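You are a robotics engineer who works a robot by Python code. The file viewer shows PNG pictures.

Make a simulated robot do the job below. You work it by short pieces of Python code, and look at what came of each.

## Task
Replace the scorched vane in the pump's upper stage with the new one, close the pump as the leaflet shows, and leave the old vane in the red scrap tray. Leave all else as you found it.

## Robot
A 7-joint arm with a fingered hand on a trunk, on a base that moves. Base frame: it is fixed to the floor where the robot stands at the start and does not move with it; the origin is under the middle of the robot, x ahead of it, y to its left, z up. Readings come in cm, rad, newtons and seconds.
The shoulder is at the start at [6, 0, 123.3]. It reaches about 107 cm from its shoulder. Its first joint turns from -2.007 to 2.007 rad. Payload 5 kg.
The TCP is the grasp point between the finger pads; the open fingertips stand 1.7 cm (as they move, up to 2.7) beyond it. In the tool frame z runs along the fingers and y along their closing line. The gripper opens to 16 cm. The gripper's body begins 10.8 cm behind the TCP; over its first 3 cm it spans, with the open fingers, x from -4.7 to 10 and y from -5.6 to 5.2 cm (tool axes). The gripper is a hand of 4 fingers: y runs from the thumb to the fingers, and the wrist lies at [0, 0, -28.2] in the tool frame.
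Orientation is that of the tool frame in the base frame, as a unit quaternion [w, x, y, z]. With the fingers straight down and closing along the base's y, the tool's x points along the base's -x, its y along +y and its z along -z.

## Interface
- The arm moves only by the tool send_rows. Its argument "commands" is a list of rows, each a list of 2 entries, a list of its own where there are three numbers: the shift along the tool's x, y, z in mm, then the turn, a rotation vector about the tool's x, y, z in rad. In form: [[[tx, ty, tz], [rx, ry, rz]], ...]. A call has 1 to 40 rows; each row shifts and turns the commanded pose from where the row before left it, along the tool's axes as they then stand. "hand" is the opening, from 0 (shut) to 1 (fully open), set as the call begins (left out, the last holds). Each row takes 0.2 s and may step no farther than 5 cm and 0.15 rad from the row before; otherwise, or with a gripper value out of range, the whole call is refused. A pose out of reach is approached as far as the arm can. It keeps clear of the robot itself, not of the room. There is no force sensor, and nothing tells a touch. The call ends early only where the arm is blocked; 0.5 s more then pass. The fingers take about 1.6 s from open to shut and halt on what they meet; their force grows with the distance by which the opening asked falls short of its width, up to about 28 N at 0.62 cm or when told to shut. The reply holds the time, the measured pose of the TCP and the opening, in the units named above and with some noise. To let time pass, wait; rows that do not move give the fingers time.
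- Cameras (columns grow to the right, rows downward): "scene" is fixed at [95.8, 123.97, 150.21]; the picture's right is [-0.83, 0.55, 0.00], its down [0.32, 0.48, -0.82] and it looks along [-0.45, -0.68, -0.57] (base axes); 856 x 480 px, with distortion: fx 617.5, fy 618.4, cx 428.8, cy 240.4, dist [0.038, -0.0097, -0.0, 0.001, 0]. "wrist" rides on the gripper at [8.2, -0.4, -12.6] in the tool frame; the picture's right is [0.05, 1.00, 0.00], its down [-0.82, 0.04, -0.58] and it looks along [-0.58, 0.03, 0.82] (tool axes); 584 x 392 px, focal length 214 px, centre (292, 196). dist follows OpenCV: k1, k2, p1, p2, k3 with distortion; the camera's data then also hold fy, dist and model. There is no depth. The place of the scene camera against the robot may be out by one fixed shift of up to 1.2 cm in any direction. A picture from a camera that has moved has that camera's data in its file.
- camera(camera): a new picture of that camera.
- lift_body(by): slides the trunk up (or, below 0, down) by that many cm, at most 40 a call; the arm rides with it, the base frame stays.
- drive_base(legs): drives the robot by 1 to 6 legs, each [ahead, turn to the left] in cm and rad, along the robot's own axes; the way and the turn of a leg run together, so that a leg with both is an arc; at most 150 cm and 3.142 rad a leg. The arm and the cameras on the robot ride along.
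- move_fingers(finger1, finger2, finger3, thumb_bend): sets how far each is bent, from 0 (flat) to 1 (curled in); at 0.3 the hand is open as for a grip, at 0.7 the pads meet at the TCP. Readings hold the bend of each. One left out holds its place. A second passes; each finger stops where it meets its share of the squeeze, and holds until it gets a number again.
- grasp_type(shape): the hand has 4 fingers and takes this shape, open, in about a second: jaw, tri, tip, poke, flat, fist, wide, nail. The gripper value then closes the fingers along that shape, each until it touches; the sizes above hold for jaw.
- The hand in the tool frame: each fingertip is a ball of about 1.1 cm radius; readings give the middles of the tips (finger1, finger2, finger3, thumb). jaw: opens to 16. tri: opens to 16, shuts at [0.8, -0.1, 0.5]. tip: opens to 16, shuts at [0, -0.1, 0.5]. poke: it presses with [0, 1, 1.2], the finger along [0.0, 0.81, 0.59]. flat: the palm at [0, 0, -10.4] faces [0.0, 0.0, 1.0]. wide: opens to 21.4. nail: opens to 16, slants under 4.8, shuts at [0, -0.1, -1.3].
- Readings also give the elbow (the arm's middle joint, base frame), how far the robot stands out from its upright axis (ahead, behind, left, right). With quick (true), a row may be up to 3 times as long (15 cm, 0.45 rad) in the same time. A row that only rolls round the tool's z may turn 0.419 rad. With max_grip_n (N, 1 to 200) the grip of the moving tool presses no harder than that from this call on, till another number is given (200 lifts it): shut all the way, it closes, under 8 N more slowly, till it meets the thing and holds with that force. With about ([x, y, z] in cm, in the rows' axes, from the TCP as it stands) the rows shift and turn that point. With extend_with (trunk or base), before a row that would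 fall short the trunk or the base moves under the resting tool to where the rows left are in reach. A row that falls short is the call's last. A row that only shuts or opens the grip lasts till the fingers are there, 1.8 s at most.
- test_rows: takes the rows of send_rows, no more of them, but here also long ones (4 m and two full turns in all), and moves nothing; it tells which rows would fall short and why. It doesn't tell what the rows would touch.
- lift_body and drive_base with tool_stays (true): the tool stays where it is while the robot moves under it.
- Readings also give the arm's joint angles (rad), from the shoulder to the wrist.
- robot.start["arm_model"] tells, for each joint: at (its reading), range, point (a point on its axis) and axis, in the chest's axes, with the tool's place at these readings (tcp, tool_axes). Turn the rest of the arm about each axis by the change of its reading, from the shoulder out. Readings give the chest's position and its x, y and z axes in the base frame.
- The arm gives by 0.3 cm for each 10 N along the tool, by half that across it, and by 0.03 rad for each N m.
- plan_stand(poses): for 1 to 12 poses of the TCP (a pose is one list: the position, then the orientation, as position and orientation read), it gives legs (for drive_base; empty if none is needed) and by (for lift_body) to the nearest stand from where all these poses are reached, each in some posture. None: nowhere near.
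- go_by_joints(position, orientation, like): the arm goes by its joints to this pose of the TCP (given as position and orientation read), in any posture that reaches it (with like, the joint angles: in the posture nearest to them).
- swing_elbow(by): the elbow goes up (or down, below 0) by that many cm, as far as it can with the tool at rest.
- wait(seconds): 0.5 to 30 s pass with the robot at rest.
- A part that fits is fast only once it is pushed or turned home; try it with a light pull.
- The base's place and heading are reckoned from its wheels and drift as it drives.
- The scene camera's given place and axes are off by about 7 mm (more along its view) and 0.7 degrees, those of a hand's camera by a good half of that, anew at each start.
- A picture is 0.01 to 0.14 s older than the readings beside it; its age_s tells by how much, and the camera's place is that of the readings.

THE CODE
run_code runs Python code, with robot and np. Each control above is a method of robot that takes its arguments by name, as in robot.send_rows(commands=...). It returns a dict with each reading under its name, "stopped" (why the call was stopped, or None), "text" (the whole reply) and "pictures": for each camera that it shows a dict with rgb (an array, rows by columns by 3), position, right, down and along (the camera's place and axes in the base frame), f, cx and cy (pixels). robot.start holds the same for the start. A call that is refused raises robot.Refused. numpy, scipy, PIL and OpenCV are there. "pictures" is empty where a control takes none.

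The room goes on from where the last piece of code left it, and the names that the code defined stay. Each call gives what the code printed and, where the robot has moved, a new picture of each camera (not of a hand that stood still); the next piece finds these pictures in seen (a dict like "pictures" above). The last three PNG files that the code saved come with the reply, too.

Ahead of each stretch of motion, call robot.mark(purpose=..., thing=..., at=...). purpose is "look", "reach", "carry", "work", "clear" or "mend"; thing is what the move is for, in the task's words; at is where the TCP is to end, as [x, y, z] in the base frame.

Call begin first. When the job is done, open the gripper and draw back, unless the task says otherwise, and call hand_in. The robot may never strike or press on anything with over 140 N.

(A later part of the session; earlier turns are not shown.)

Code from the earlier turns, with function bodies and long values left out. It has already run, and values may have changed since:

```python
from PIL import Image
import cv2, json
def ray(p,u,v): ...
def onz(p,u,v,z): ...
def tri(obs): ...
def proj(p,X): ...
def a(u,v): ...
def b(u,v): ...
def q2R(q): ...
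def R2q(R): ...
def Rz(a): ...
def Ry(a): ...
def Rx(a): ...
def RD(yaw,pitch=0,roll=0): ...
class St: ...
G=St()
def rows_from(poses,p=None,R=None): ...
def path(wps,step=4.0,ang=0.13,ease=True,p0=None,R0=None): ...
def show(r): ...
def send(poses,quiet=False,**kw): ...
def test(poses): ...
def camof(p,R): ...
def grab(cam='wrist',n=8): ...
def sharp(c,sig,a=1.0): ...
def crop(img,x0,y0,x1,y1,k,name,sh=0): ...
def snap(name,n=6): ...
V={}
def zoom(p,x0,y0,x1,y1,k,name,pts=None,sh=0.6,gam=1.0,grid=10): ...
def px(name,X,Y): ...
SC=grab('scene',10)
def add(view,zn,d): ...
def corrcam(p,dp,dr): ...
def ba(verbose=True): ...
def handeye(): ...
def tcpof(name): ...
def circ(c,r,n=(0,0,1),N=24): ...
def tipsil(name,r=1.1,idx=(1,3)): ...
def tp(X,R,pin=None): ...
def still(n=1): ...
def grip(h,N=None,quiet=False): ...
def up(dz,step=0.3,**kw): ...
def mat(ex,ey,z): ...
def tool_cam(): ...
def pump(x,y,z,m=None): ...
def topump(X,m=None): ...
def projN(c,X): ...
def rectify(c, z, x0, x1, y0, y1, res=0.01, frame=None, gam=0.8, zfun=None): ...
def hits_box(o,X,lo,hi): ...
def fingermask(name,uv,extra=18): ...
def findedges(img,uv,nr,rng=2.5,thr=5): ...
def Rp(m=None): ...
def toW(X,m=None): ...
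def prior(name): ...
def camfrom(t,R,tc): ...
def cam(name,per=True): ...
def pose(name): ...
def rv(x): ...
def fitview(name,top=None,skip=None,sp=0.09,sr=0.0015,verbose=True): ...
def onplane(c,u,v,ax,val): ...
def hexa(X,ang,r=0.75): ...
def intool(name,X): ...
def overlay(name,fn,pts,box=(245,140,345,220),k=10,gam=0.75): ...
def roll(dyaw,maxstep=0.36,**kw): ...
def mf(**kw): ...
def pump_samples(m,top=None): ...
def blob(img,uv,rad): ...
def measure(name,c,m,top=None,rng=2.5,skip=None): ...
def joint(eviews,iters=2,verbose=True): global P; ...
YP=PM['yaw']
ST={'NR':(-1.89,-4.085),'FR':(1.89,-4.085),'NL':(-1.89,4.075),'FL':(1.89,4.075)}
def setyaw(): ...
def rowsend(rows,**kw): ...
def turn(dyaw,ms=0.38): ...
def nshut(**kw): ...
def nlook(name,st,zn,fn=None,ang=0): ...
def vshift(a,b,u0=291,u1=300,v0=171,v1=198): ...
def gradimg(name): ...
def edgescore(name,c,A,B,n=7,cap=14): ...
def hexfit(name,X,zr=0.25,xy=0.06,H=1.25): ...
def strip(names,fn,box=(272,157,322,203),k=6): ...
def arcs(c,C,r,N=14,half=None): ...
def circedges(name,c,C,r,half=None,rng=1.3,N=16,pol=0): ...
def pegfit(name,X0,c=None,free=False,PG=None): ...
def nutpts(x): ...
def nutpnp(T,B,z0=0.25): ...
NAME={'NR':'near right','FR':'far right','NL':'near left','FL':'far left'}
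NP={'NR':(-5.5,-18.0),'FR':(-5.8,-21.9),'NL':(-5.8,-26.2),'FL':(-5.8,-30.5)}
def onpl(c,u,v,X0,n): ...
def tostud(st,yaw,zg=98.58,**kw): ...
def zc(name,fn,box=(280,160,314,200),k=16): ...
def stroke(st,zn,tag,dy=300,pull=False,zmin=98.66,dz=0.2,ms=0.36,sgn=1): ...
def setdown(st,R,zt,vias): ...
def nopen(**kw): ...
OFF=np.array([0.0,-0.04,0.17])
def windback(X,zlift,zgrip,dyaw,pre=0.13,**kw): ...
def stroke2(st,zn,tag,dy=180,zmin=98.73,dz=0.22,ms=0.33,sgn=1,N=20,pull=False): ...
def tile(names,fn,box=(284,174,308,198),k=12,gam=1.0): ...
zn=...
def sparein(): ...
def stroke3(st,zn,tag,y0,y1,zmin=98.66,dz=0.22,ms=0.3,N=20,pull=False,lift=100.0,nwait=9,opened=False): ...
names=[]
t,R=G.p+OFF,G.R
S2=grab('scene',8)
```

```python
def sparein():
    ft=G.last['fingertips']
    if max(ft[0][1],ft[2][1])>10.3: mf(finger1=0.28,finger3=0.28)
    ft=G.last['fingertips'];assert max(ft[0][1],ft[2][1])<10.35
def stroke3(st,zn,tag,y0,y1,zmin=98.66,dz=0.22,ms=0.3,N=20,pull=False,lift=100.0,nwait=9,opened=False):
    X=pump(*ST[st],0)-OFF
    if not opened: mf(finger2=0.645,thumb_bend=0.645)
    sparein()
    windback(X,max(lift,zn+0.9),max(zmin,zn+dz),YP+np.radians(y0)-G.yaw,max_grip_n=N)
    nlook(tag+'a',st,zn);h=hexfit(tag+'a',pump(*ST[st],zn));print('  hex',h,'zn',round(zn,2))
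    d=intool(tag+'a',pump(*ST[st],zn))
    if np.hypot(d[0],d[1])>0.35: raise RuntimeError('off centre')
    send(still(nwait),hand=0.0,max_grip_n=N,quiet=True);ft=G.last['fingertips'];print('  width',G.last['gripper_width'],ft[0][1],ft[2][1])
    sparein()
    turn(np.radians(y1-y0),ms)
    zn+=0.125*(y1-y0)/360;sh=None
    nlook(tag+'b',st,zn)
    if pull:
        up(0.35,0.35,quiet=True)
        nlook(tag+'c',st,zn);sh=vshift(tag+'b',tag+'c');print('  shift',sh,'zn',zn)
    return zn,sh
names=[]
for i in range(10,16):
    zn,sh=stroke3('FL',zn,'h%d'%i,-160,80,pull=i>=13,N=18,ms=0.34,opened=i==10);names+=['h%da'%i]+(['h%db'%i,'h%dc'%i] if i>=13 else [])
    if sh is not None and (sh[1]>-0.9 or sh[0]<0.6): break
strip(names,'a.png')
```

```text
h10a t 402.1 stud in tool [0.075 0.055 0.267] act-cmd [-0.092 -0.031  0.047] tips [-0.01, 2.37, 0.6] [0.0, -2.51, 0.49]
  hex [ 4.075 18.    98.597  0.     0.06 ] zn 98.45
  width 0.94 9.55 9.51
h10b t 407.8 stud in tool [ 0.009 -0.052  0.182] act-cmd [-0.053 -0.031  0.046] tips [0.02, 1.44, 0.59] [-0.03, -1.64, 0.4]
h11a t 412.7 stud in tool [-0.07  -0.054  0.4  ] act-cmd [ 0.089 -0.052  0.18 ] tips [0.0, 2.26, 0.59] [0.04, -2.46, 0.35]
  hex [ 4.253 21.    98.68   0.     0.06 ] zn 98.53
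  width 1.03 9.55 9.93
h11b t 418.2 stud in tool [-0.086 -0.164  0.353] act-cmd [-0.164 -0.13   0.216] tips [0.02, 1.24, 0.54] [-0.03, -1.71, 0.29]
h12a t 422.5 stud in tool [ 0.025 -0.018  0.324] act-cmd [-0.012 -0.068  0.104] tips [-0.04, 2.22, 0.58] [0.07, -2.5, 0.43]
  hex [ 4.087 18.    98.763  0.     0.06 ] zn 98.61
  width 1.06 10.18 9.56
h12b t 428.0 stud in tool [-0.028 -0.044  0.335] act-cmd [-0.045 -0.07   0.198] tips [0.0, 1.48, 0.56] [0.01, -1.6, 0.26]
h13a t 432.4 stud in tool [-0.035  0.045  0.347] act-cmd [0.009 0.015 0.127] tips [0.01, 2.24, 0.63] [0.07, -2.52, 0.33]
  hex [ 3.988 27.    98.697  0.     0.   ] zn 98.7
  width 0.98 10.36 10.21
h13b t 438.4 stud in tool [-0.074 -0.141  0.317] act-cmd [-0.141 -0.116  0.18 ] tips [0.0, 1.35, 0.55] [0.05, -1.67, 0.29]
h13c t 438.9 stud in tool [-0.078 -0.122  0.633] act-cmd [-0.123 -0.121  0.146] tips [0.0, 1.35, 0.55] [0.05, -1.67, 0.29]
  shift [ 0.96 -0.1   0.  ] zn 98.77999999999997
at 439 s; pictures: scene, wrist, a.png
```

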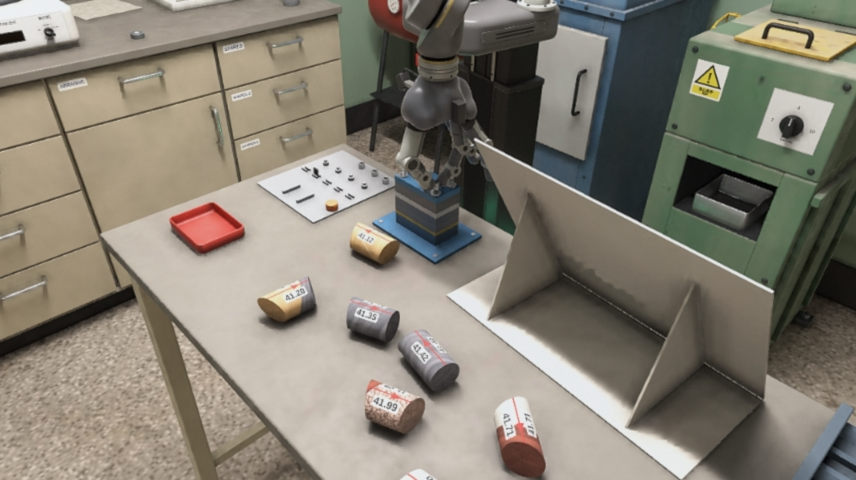

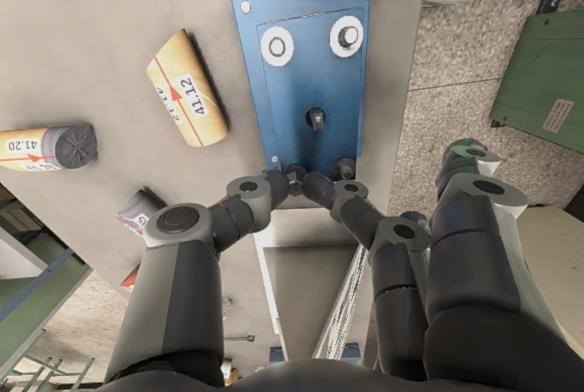

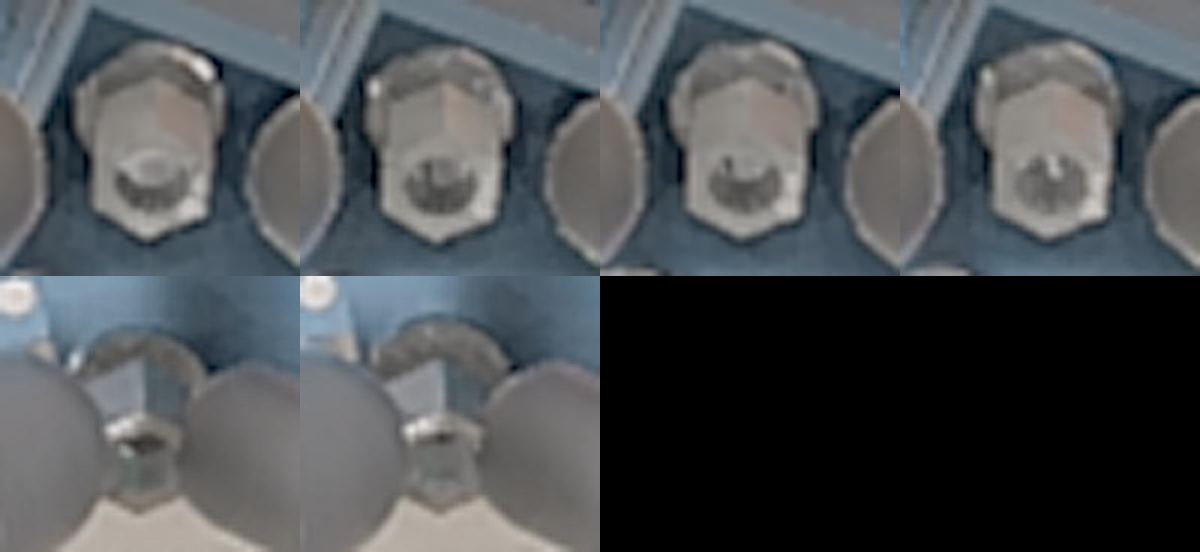

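```python
OFF=np.array([0.0,0.05,0.11])
robot.mark(purpose='carry',thing='far left nut',at=[float(x) for x in pump(*NP['FL'],88.4)])
G.yaw=YP+np.radians(45)
setdown('FL',RD(G.yaw)@Rx(np.radians(2)),88.42,[pump(0,-6,102),pump(-4.6,-22,99.0)])
```

```text
t 443.2 pos [43.56, 15.32, 88.36] cmd [43.514 15.154 88.31 ] w 10.79 stopped None q [0.068, 0.67, 0.518, 2.257, -1.072, 0.492, -1.408]
 rot err [-0.001 -0.     0.003] tips [[3.0, 10.3, 0.19], [0.0, 1.35, 0.55], [-3.02, 9.39, 0.47], [0.05, -1.67, 0.29]] chest [0.02, 0.06, 123.26]
t 444.4 pos [43.55, 15.34, 88.38] cmd [43.514 15.154 88.31 ] w 11.48 stopped None q [0.068, 0.67, 0.518, 2.257, -1.072, 0.492, -1.408]
 rot err [-0.001 -0.     0.003] tips [[2.99, 10.07, 0.33], [-0.07, 2.51, 0.57], [-3.02, 9.39, 0.47], [-0.02, -2.51, 0.39]] chest [0.0, 0.05, 123.26]
at 444 s; pictures: scene, wrist, a.png
```

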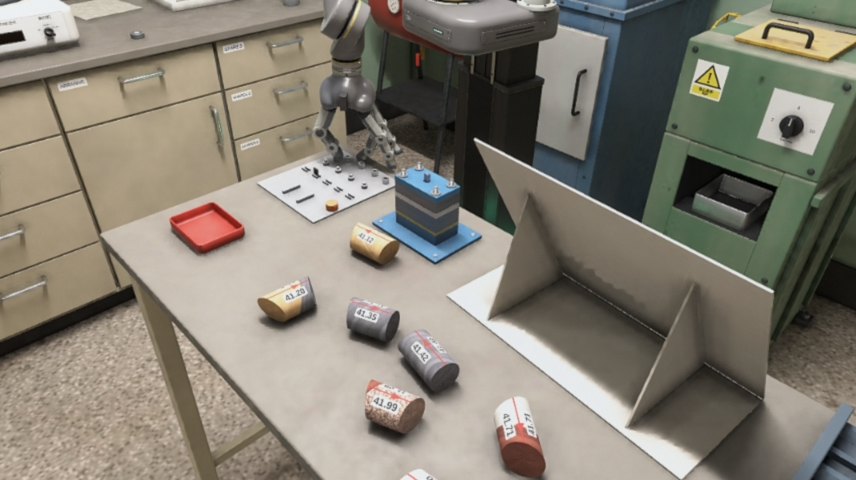

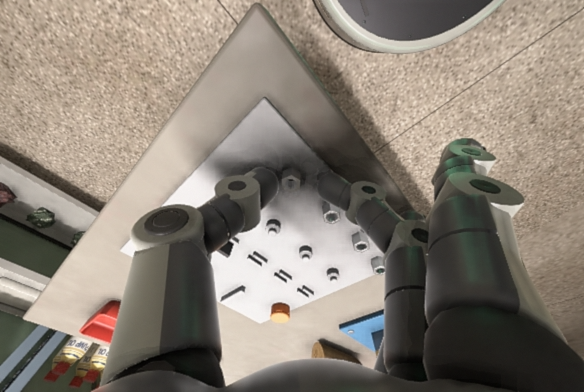

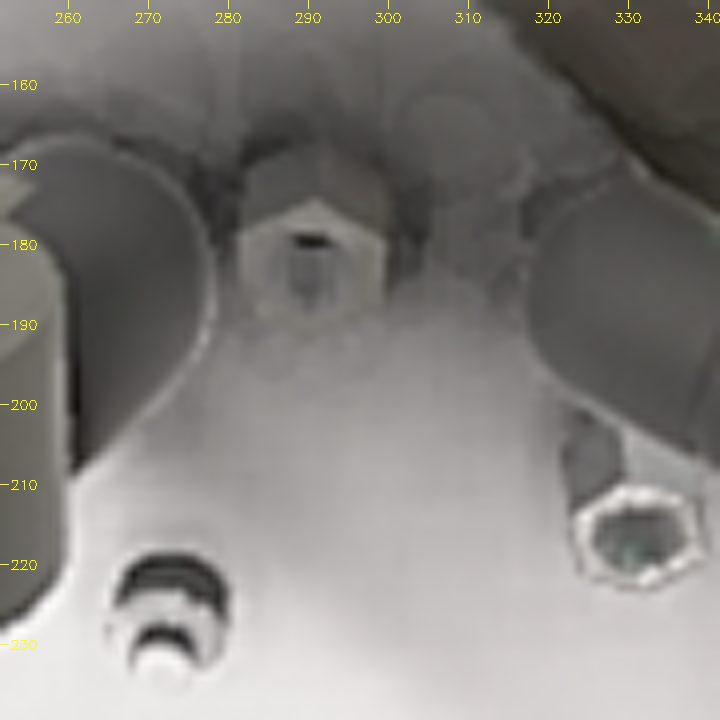

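```python
send(path([(G.p+[0,0,2.5],G.R),(G.p+[0,3,9],RD(G.yaw))],step=2.5),quiet=True)
X=pump(*ST['NR'],0)-OFF
robot.mark(purpose='reach',thing='near right washer',at=[float(X[0]),float(X[1]),96.7])
r=robot.grasp_type(shape='nail');G.last=r;print(r['text'])
R=RD(G.yaw)
send(path([(X+[0,-12,102.5],R),(X+[0,0,100.3],R)],step=3.2),hand=0.175)
nlook('w1a','NR',96.9);zoom(V['w1a'],215,130,375,240,7,'a.png',tipsil('w1a'),gam=0.7)
S2=grab('scene',10);cs=cam('S');t,R=pose('w1a')
zoom(S2,380,115,460,185,13,'b.png',[tuple(proj(cs,t+R@np.array(G.last['fingertips'][i]))) for i in(1,3)]+[tuple(proj(cs,t))+((255,0,0),)],gam=0.7)
```

```text
t: 446.8
position: [43.48, 18.23, 97.17]
orientation: [0.003, -0.461, 0.887, 0.002]
gripper_width: 16.01
shape: nail
bend: [0.04, 0.3, 0.03, 0.31]
fingertips: [[3.04, 12.09, -1.22], [0.02, 9.02, 0.76], [-3.01, 12.16, -1.21], [0.06, -8.93, 0.61]]
joint angles: [0.241, 0.525, 0.78, 2.224, -0.833, 0.724, -1.703]
elbow: [27.85, -2.54, 155.59]
trunk travel left (down, up): [-84.2, 14.8]
robot x, y, heading: [-0.18, -0.11, 0.004]
stands out: [53.0, 30.2, 34.5, 34.5]
chest position: [0.0, 0.05, 123.26]
chest axes: [[1.0, 0.0, -0.0001], [0.0, 1.0, -0.0001], [0.0001, 0.0001, 1.0]]
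t 449.1 pos [42.84, 41.98, 100.25] cmd [ 42.735  41.845 100.19 ] w 4.01 stopped None q [-0.279, 0.74, 0.771, 1.758, -0.925, 1.065, -1.489]
 rot err [ 0.001 -0.006  0.003] tips [[3.02, 12.22, -1.23], [0.01, 2.59, -1.17], [-3.01, 12.16, -1.21], [0.01, -3.2, -1.49]] chest [0.06, -0.04, 123.25]
w1a t 449.1 stud in tool [ 0.013 -0.043  3.384] act-cmd [-0.048  0.073  0.094] tips [0.01, 2.59, -1.17] [0.01, -3.2, -1.49]
at 449 s; pictures: scene, wrist, a.png, b.png
```

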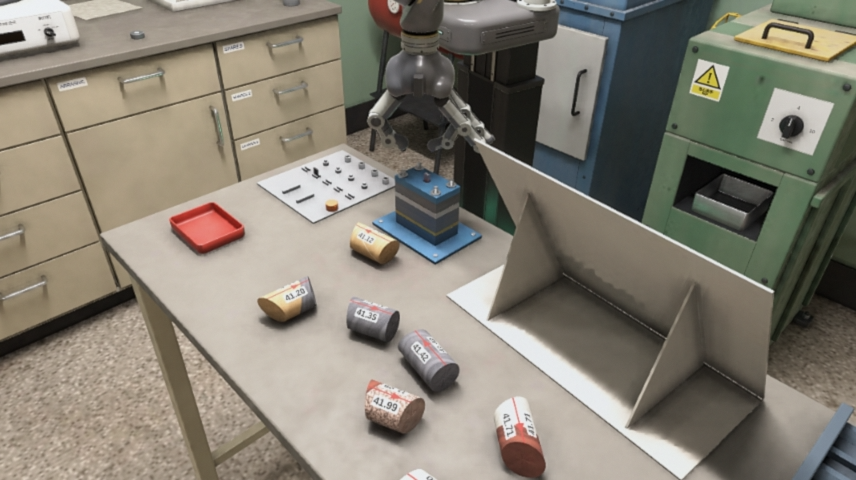

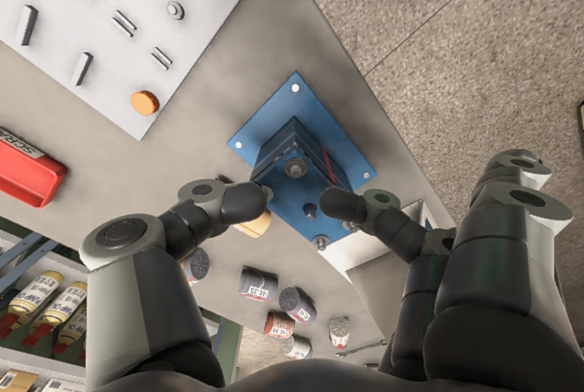

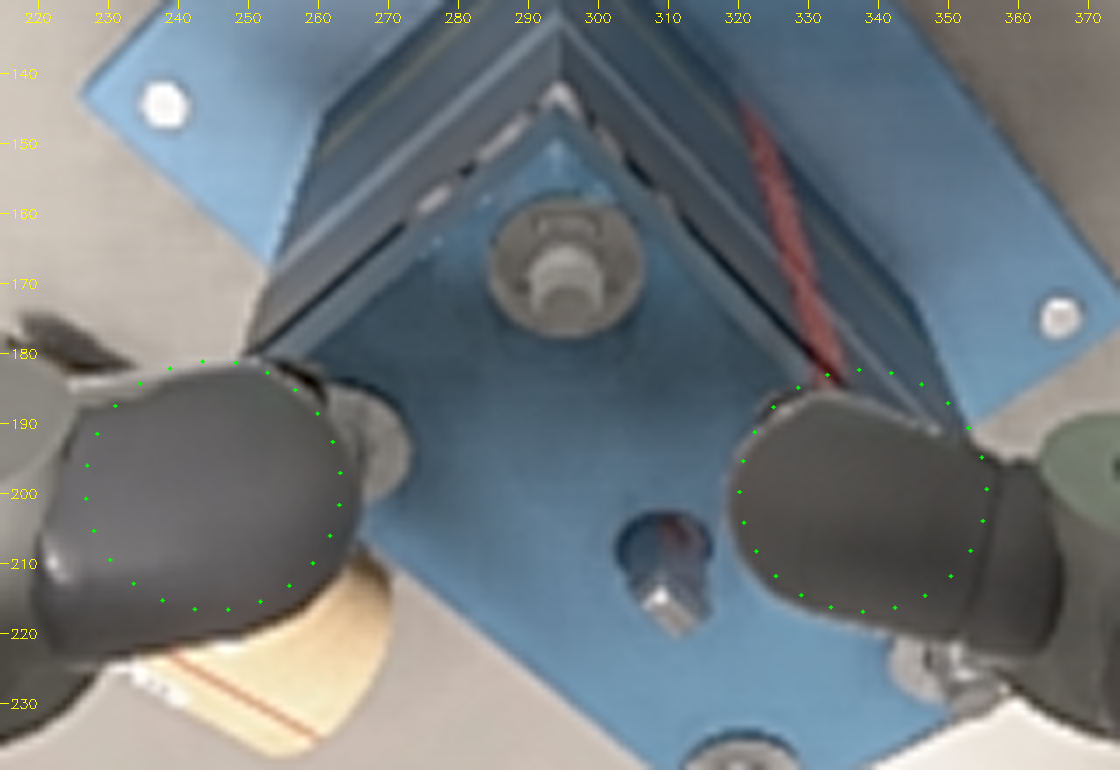

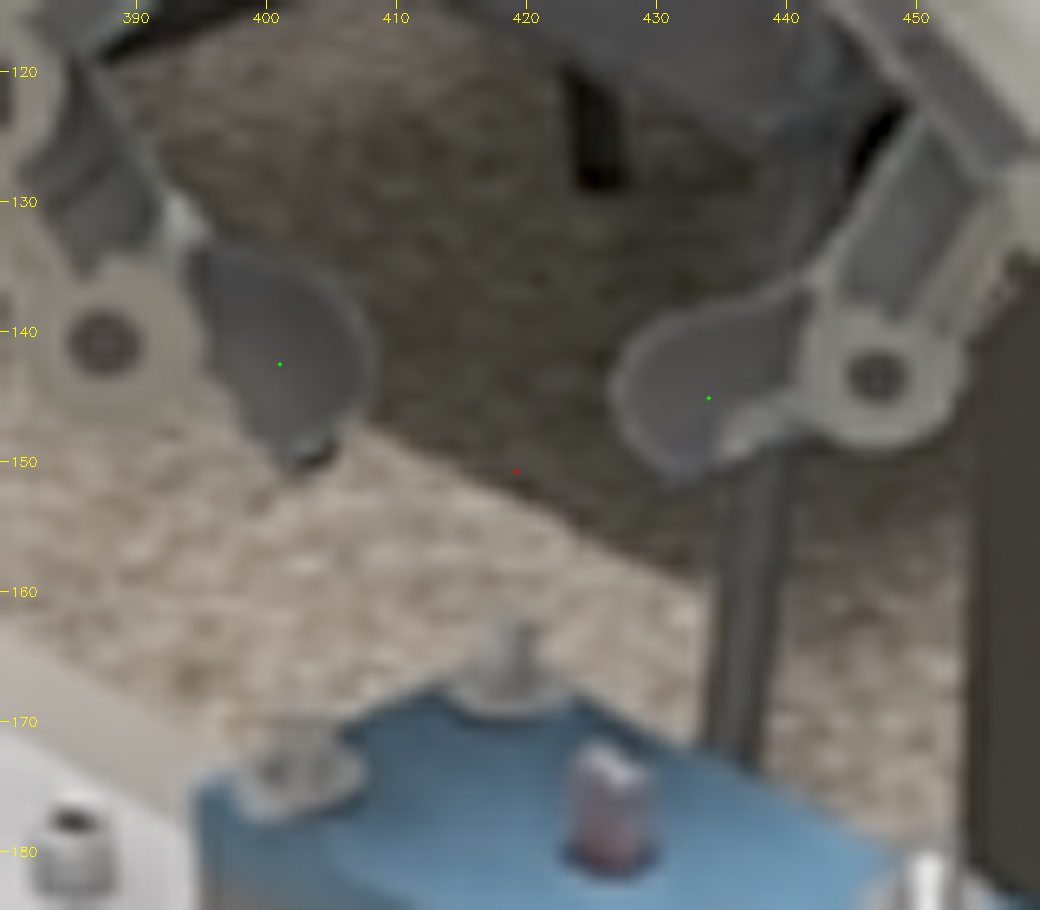

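```python
def sview(fn,name=None,k=13,half=(40,35),extra=[]):
    S2=grab('scene',10);cs=cam('S');t,R=pose(name) if name else (G.p+OFF,G.R);u,v=proj(cs,t).astype(int)
    zoom(S2,u-half[0],v-half[1],u+half[0],v+half[1]-12,k,fn,[tuple(proj(cs,t+R@np.array(G.last['fingertips'][i]))) for i in(1,3)]+[tuple(proj(cs,t))+((255,0,0),)]+[tuple(proj(cs,x))+((255,255,0),) for x in extra],gam=0.7)
    return S2
R=G.R;Xn=X+R@np.array([0,0.1,0]);Xn[2]=97.55
send(path([(Xn,R)],step=0.9),hand=0.16)
nlook('w1b','NR',96.9);zoom(V['w1b'],245,155,345,230,10,'a.png',gam=0.6)
S2=sview('b.png','w1b')
```

```text
t 450.2 pos [42.65, 42.0, 97.5] cmd [42.653 41.902 97.55 ] w 2.42 stopped None q [-0.3, 0.78, 0.744, 1.765, -0.946, 1.012, -1.445]
 rot err [ 0.001 -0.006  0.003] tips [[3.02, 12.22, -1.23], [-0.03, 2.32, -1.2], [-2.96, 12.5, -1.48], [0.01, -2.61, -1.42]] chest [0.05, -0.03, 123.25]
w1b t 450.2 stud in tool [ 0.116 -0.252  0.705] act-cmd [-0.059  0.235  0.054] tips [-0.03, 2.32, -1.2] [0.01, -2.61, -1.42]
at 450 s; pictures: scene, wrist, a.png, b.png
```

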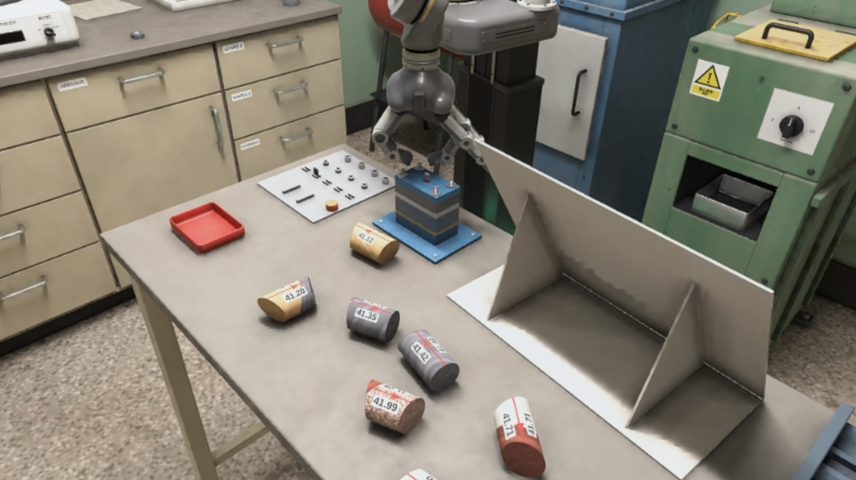

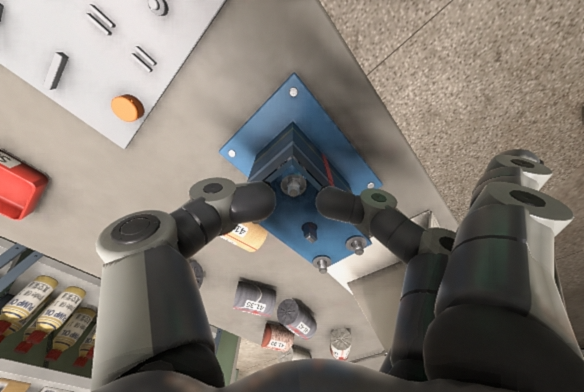

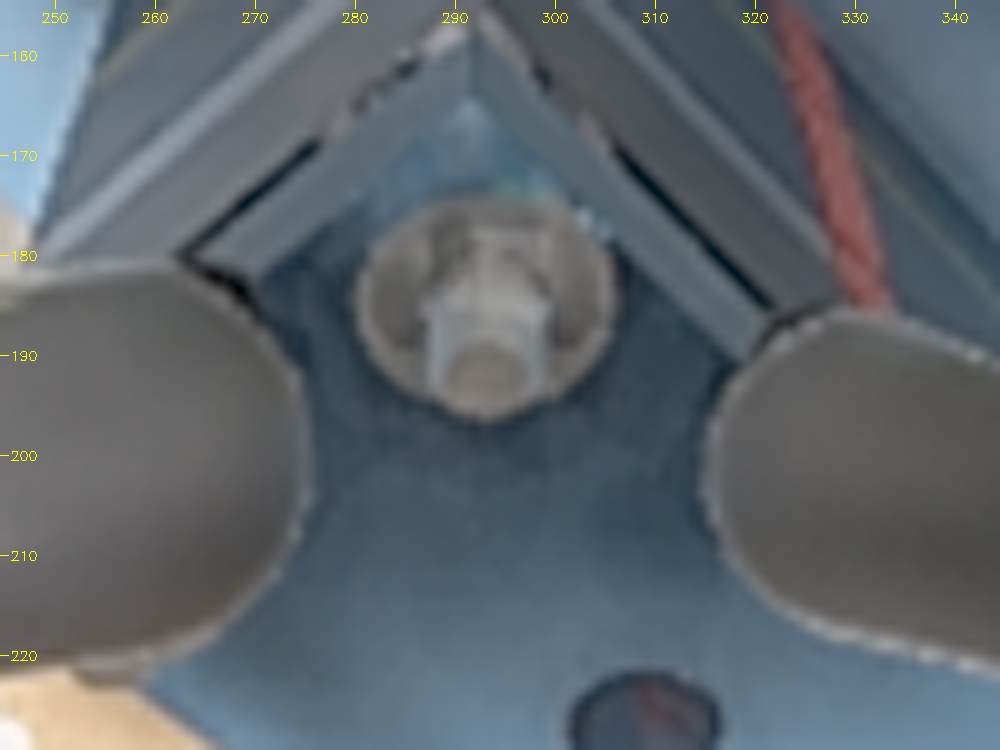

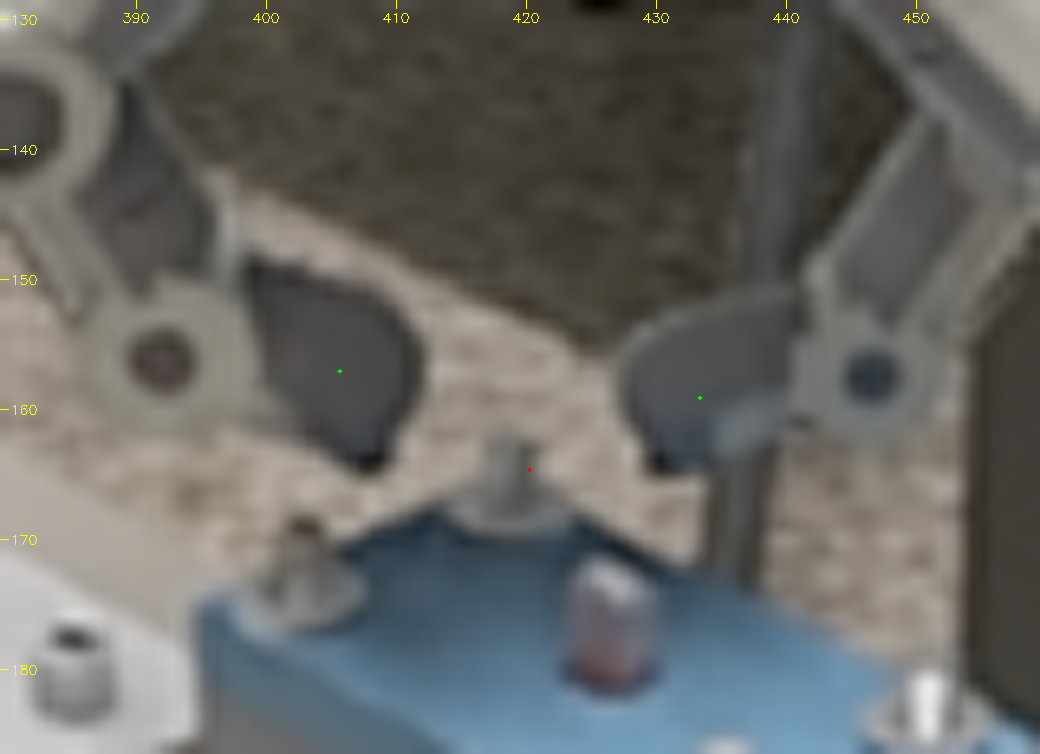

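```python
d=intool('w1b',pump(*ST['NR'],96.9));R=G.R
Xn=G.p+R@np.array([d[0],d[1]+0.1,0])*0.9;Xn[2]=96.68
send([((G.p+Xn)/2,R),(Xn+[0,0,0.12],R),(Xn,R)],quiet=True)
nlook('w1c','NR',96.9);zoom(V['w1c'],260,165,330,225,11,'a.png',gam=0.6)
r=send(still(6),hand=0.0,max_grip_n=5)
nlook('w1d','NR',96.9);zoom(V['w1d'],260,165,330,225,11,'c.png',gam=0.6)
S2=sview('b.png','w1d',k=14,half=(30,28))
```

```text
w1c t 451.3 stud in tool [-0.052  0.024 -0.222] act-cmd [ 0.021  0.101 -0.002] tips [-0.03, 2.32, -1.2] [0.01, -2.61, -1.42]
t 453.6 pos [42.67, 41.76, 96.58] cmd [42.705 41.738 96.68 ] w 0.79 stopped None q [-0.302, 0.792, 0.733, 1.77, -0.953, 0.991, -1.435]
 rot err [ 0.001 -0.006  0.003] tips [[3.07, 10.52, 0.0], [0.02, 1.49, -1.03], [-2.97, 10.1, 0.11], [0.04, -1.61, -1.37]] chest [0.05, -0.03, 123.25]
w1d t 453.6 stud in tool [-0.034 -0.009 -0.205] act-cmd [0.004 0.135 0.015] tips [0.02, 1.49, -1.03] [0.04, -1.61, -1.37]
at 454 s; pictures: scene, wrist, a.png, c.png, b.png
```

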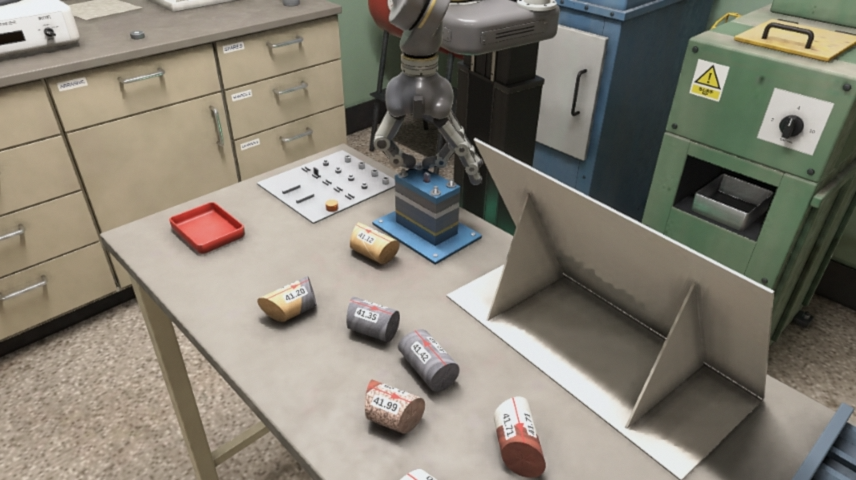

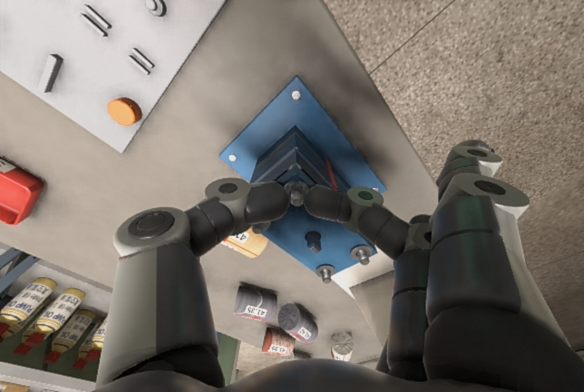

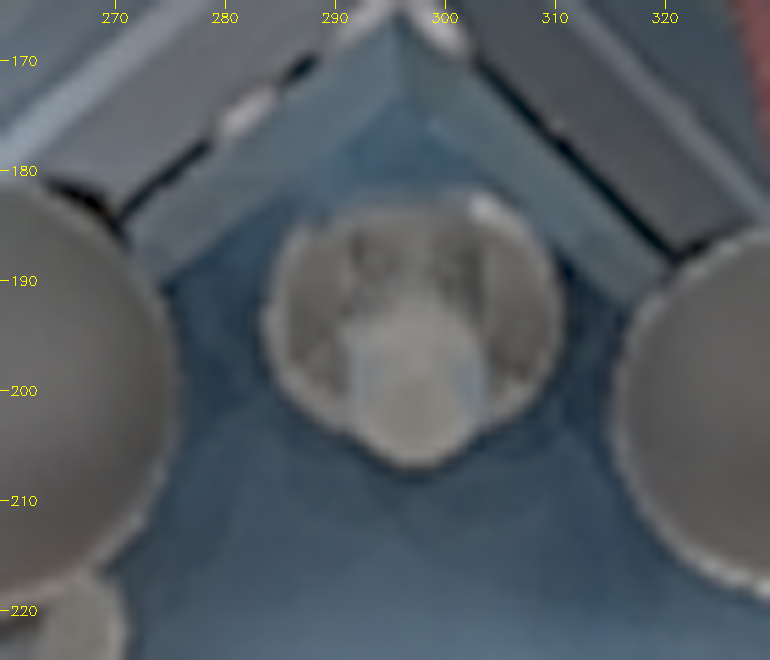

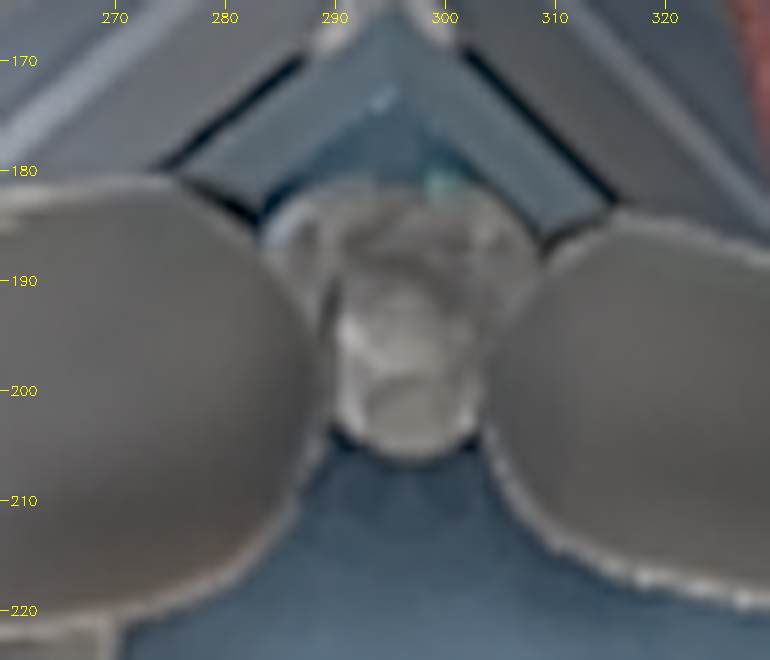

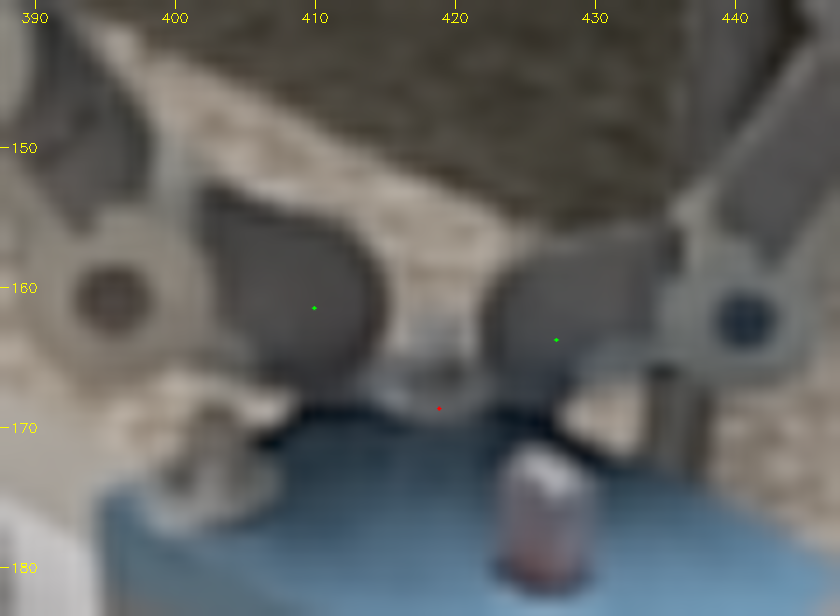

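```python
robot.mark(purpose='carry',thing='near right washer',at=[float(x) for x in pump(-0.96,-19.35,87.3)])
up(0.7,0.35,quiet=True)
nlook('w1e','NR',96.9);zoom(V['w1e'],266,165,326,220,11,'a.png',gam=0.6)
S2=sview('b.png','w1e',k=14,half=(30,28))
```

```text
w1e t 454.5 stud in tool [0.001 0.004 0.516] act-cmd [0.031 0.155 0.036] tips [0.02, 1.49, -1.03] [0.08, -1.63, -1.43]
at 454 s; pictures: scene, wrist, a.png, b.png
```

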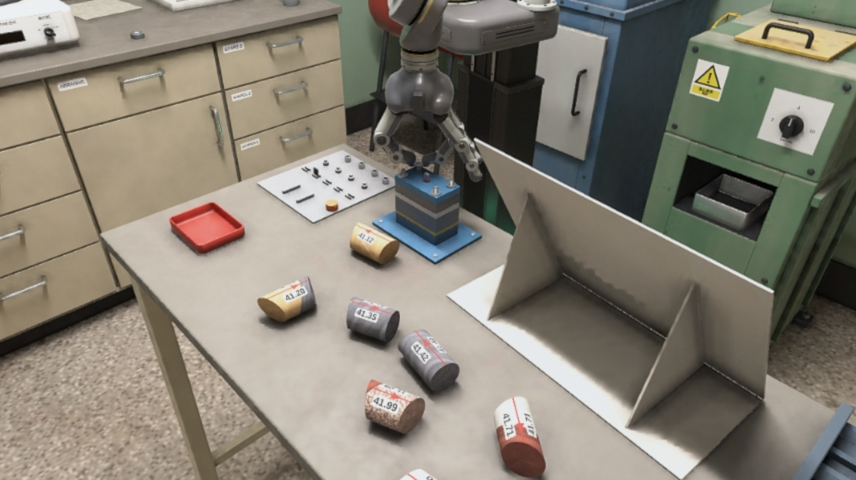

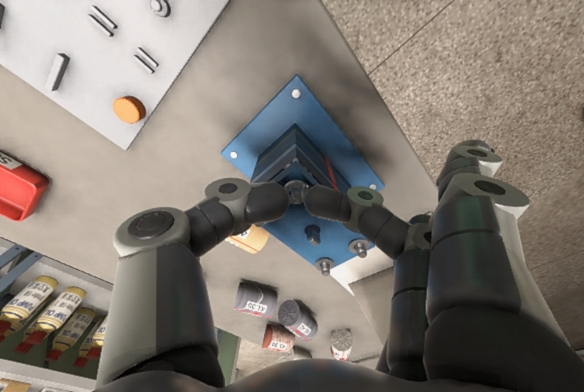

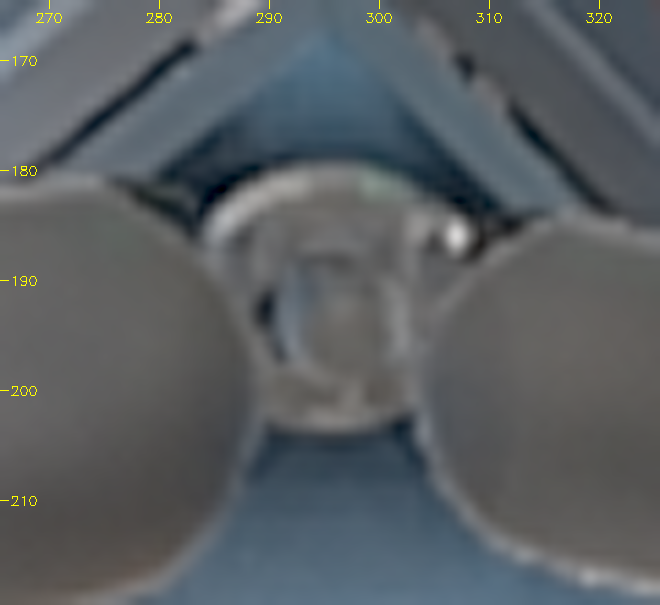

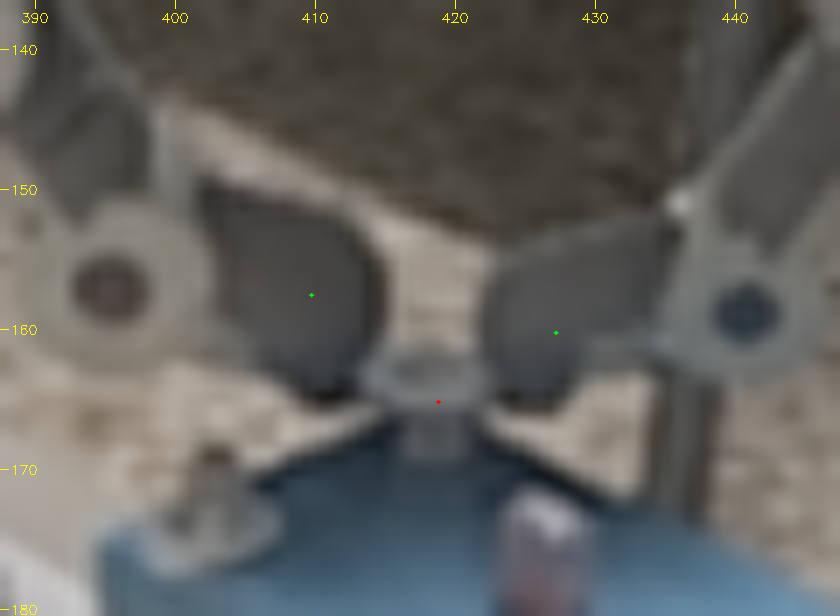

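```python
up(2.4,0.6,quiet=True)
nlook('w1f','NR',97.95);zoom(V['w1f'],266,155,326,220,10,'a.png',gam=0.6)
cs=cam('S');cs['rgbf']=S2['rgbf'];ZT=86.2
# top view of the table from the fixed camera, in the pump's frame
xs=np.arange(40,-14,-0.06);ys=np.arange(16,-42,-0.06);Gd=np.array([[pump(x,y,86.37) for y in ys[::1]] for x in xs[::1]]) if False else None
o=pump(0,0,86.37);ex=pump(1,0,86.37)-o;ey=pump(0,1,86.37)-o;Xg=(o+xs[:,None,None]*ex+ys[None,:,None]*ey).reshape(-1,3)-cs['position']
xn=Xg@cs['right']/(Xg@cs['along']);yn=Xg@cs['down']/(Xg@cs['along']);r2=xn**2+yn**2;ff=1+0.038*r2-0.0097*r2*r2
mu=(cs['cx']+cs['f']*(xn*ff+0.001*(r2+2*xn*xn))).reshape(len(xs),-1).astype(np.float32);mv=(cs['cy']+cs['fy']*(yn*ff+0.002*xn*yn)).reshape(len(xs),-1).astype(np.float32)
def topview(img,fn):
    im=cv2.remap(img,mu,mv,cv2.INTER_CUBIC).clip(0,255).astype(np.uint8).copy()
    for x in range(-10,40,5): r_=int((40-x)/0.06);cv2.line(im,(0,r_),(12,r_),(255,255,0),1);cv2.putText(im,str(x),(14,r_+5),0,0.45,(255,255,0),1)
    for y in range(-40,16,5): c_=int((16-y)/0.06);cv2.line(im,(c_,0),(c_,12),(255,255,0),1);cv2.putText(im,str(y),(c_-12,26),0,0.45,(255,255,0),1)
    Image.fromarray(im).save(fn)
topview(S2['rgbf'],'b.png')
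```

```text
w1f t 455.6 stud in tool [-0.116  0.106  2.027] act-cmd [ 0.04  -0.006  0.196] tips [0.02, 1.49, -1.03] [0.08, -1.63, -1.43]
at 456 s; pictures: scene, wrist, a.png, b.png
```

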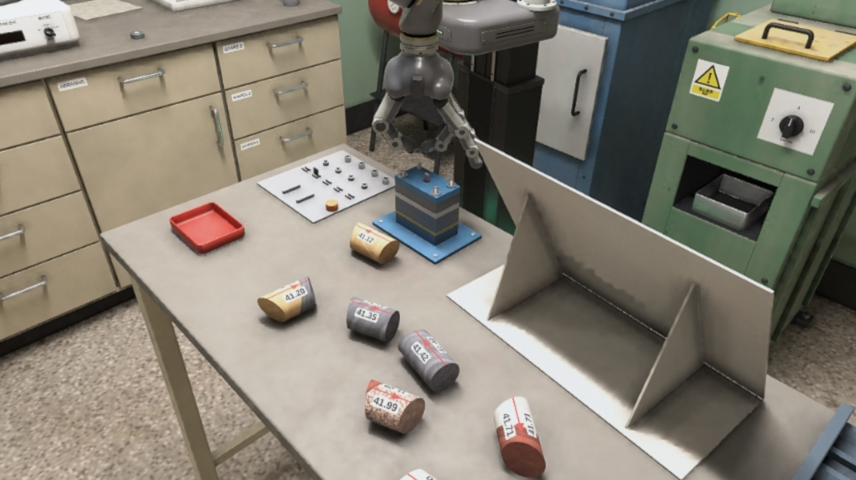

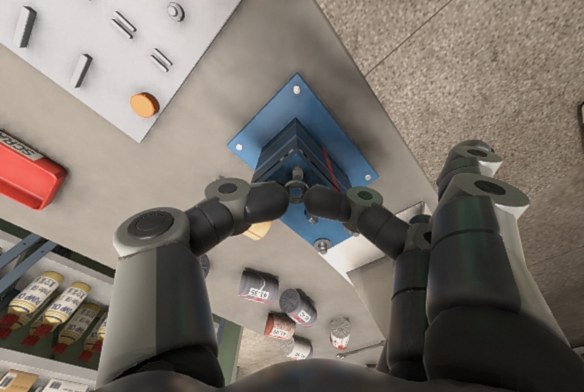

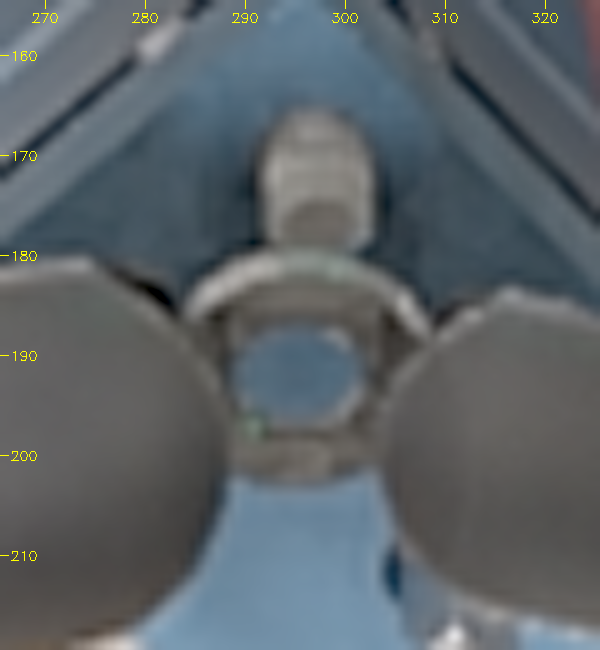

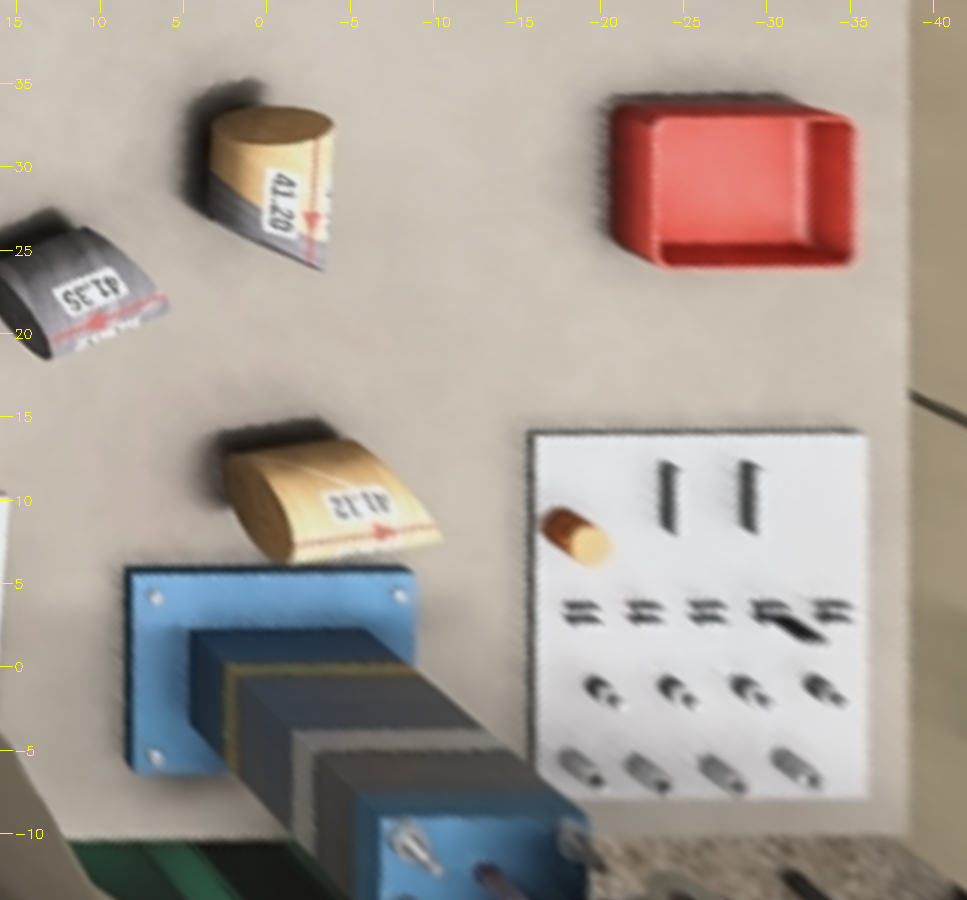

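```python
WP={'NR':(7.0,-12.3),'FR':(10.5,-12.3),'NL':(14.0,-12.3),'FL':(17.5,-12.3)};WSET={}
def laywasher(st,vias,zt=86.12):
    X=pump(*WP[st],zt)-OFF;yt=YP-np.pi/2;R=RD(yt);y0=G.yaw
    robot.mark(purpose='carry',thing=NAME[st]+' washer',at=[float(x) for x in X])
    mf(finger1=0,finger3=0)
    pl=path([(pump(*v[:3]),RD(y0+(yt-y0)*v[3])) for v in vias]+[(X+[0,0,5],R),(X+[0,0,1.0],R)],step=3.3,ang=0.145)
    pl+=[(X+[0,0,0.45],R),(X+[0,0,0.15],R),(X,R)];G.yaw=yt
    send(pl);snap('wl'+st)
    robot.mark(purpose='clear',thing=NAME[st]+' washer',at=[float(x) for x in X+[0,0,3]])
laywasher('NR',[(2,-9,101.2,0.45),(7,-12.3,99.0,1.0)])
zoom(V['wlNR'],266,165,326,220,10,'a.png',gam=0.7);S2=sview('b.png',None,k=12,half=(45,35))
```

```text
t 462.0 pos [52.92, 35.47, 86.33] cmd [52.927 35.315 86.01 ] w 11.96 stopped None q [-0.475, 0.913, 0.23, 1.637, -0.503, 0.709, 0.515]
 rot err [-0.015  0.007 -0.006] tips [[2.99, 11.3, -0.55], [0.02, 1.49, -1.03], [-3.03, 12.02, -1.1], [-0.08, -1.82, -1.33]] chest [0.03, -0.05, 123.23]
at 462 s; pictures: scene, wrist, a.png, b.png
```

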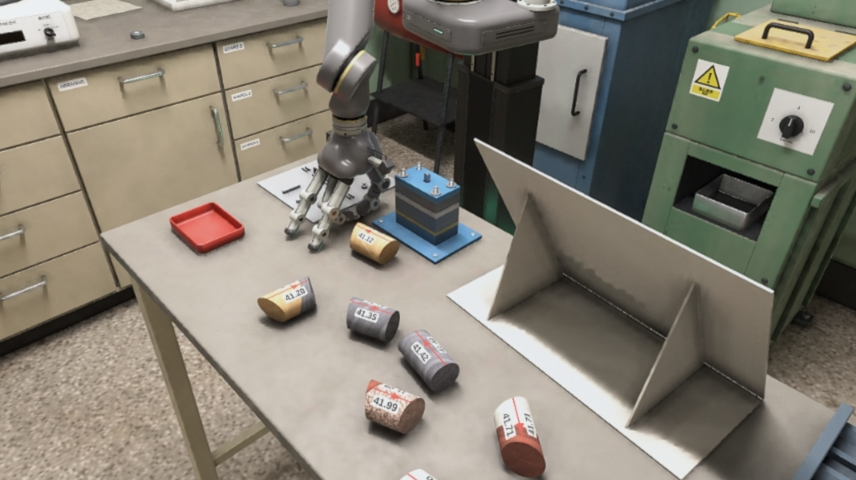

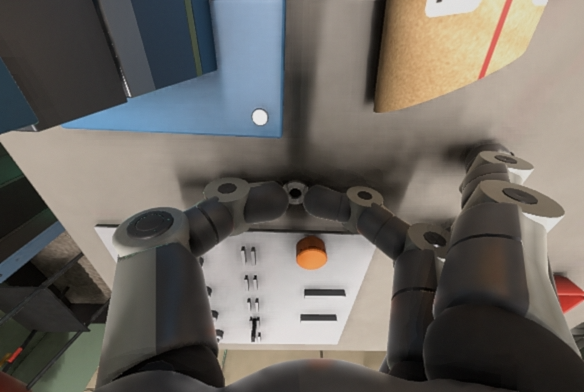

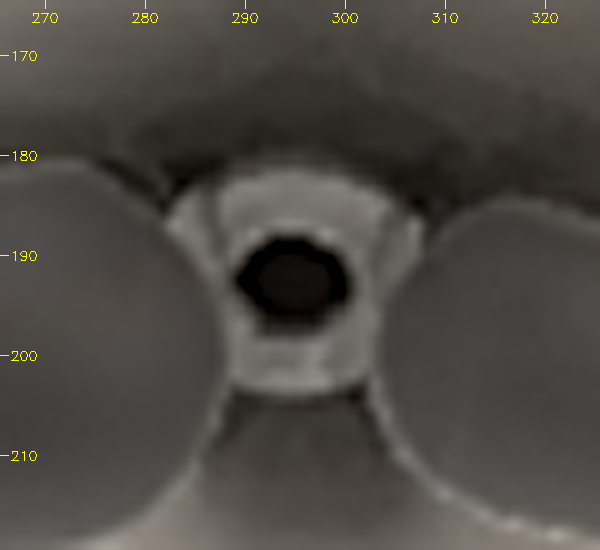

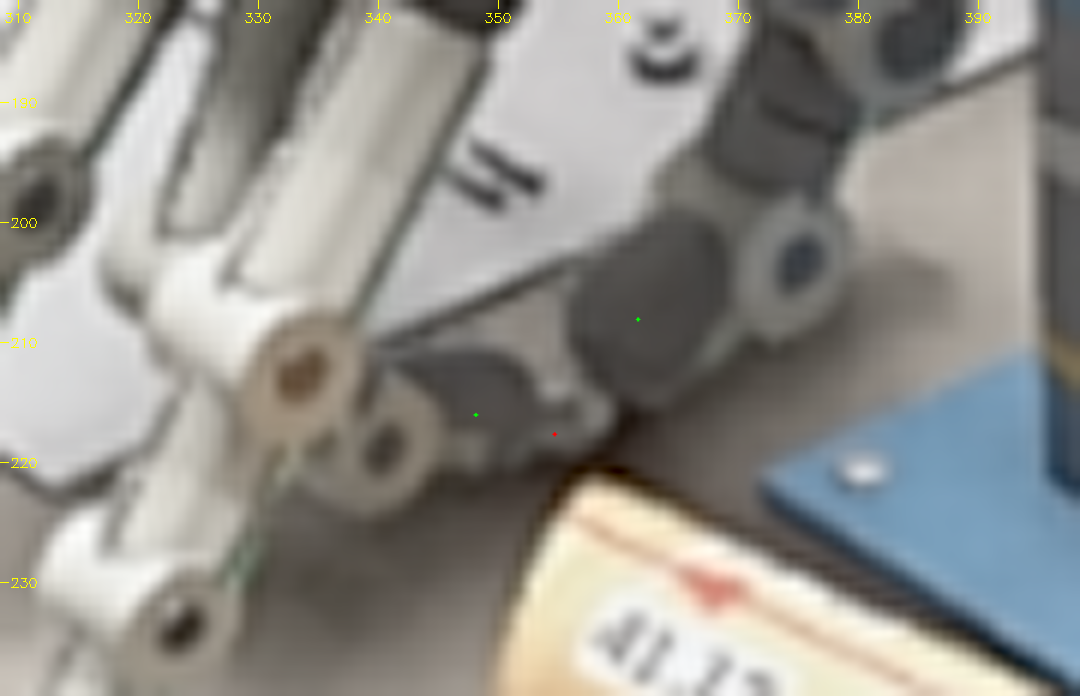

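```python
def letwasher(st):
    send(still(3),hand=0.16,quiet=True);print(G.last['gripper_width'],G.last['fingertips'],G.last['position'])
    snap('wo'+st);zoom(V['wo'+st],260,160,330,220,9,'a.png',gam=0.7);WSET[st]=(G.p.copy(),G.R.copy())
letwasher('NR')
```

```text
2.49 [[2.95, 12.09, -1.09], [0.0, 2.33, -1.08], [-2.97, 11.96, -1.0], [0.02, -2.54, -1.49]] [52.79, 35.46, 86.05]
at 464 s; pictures: scene, wrist, a.png
```

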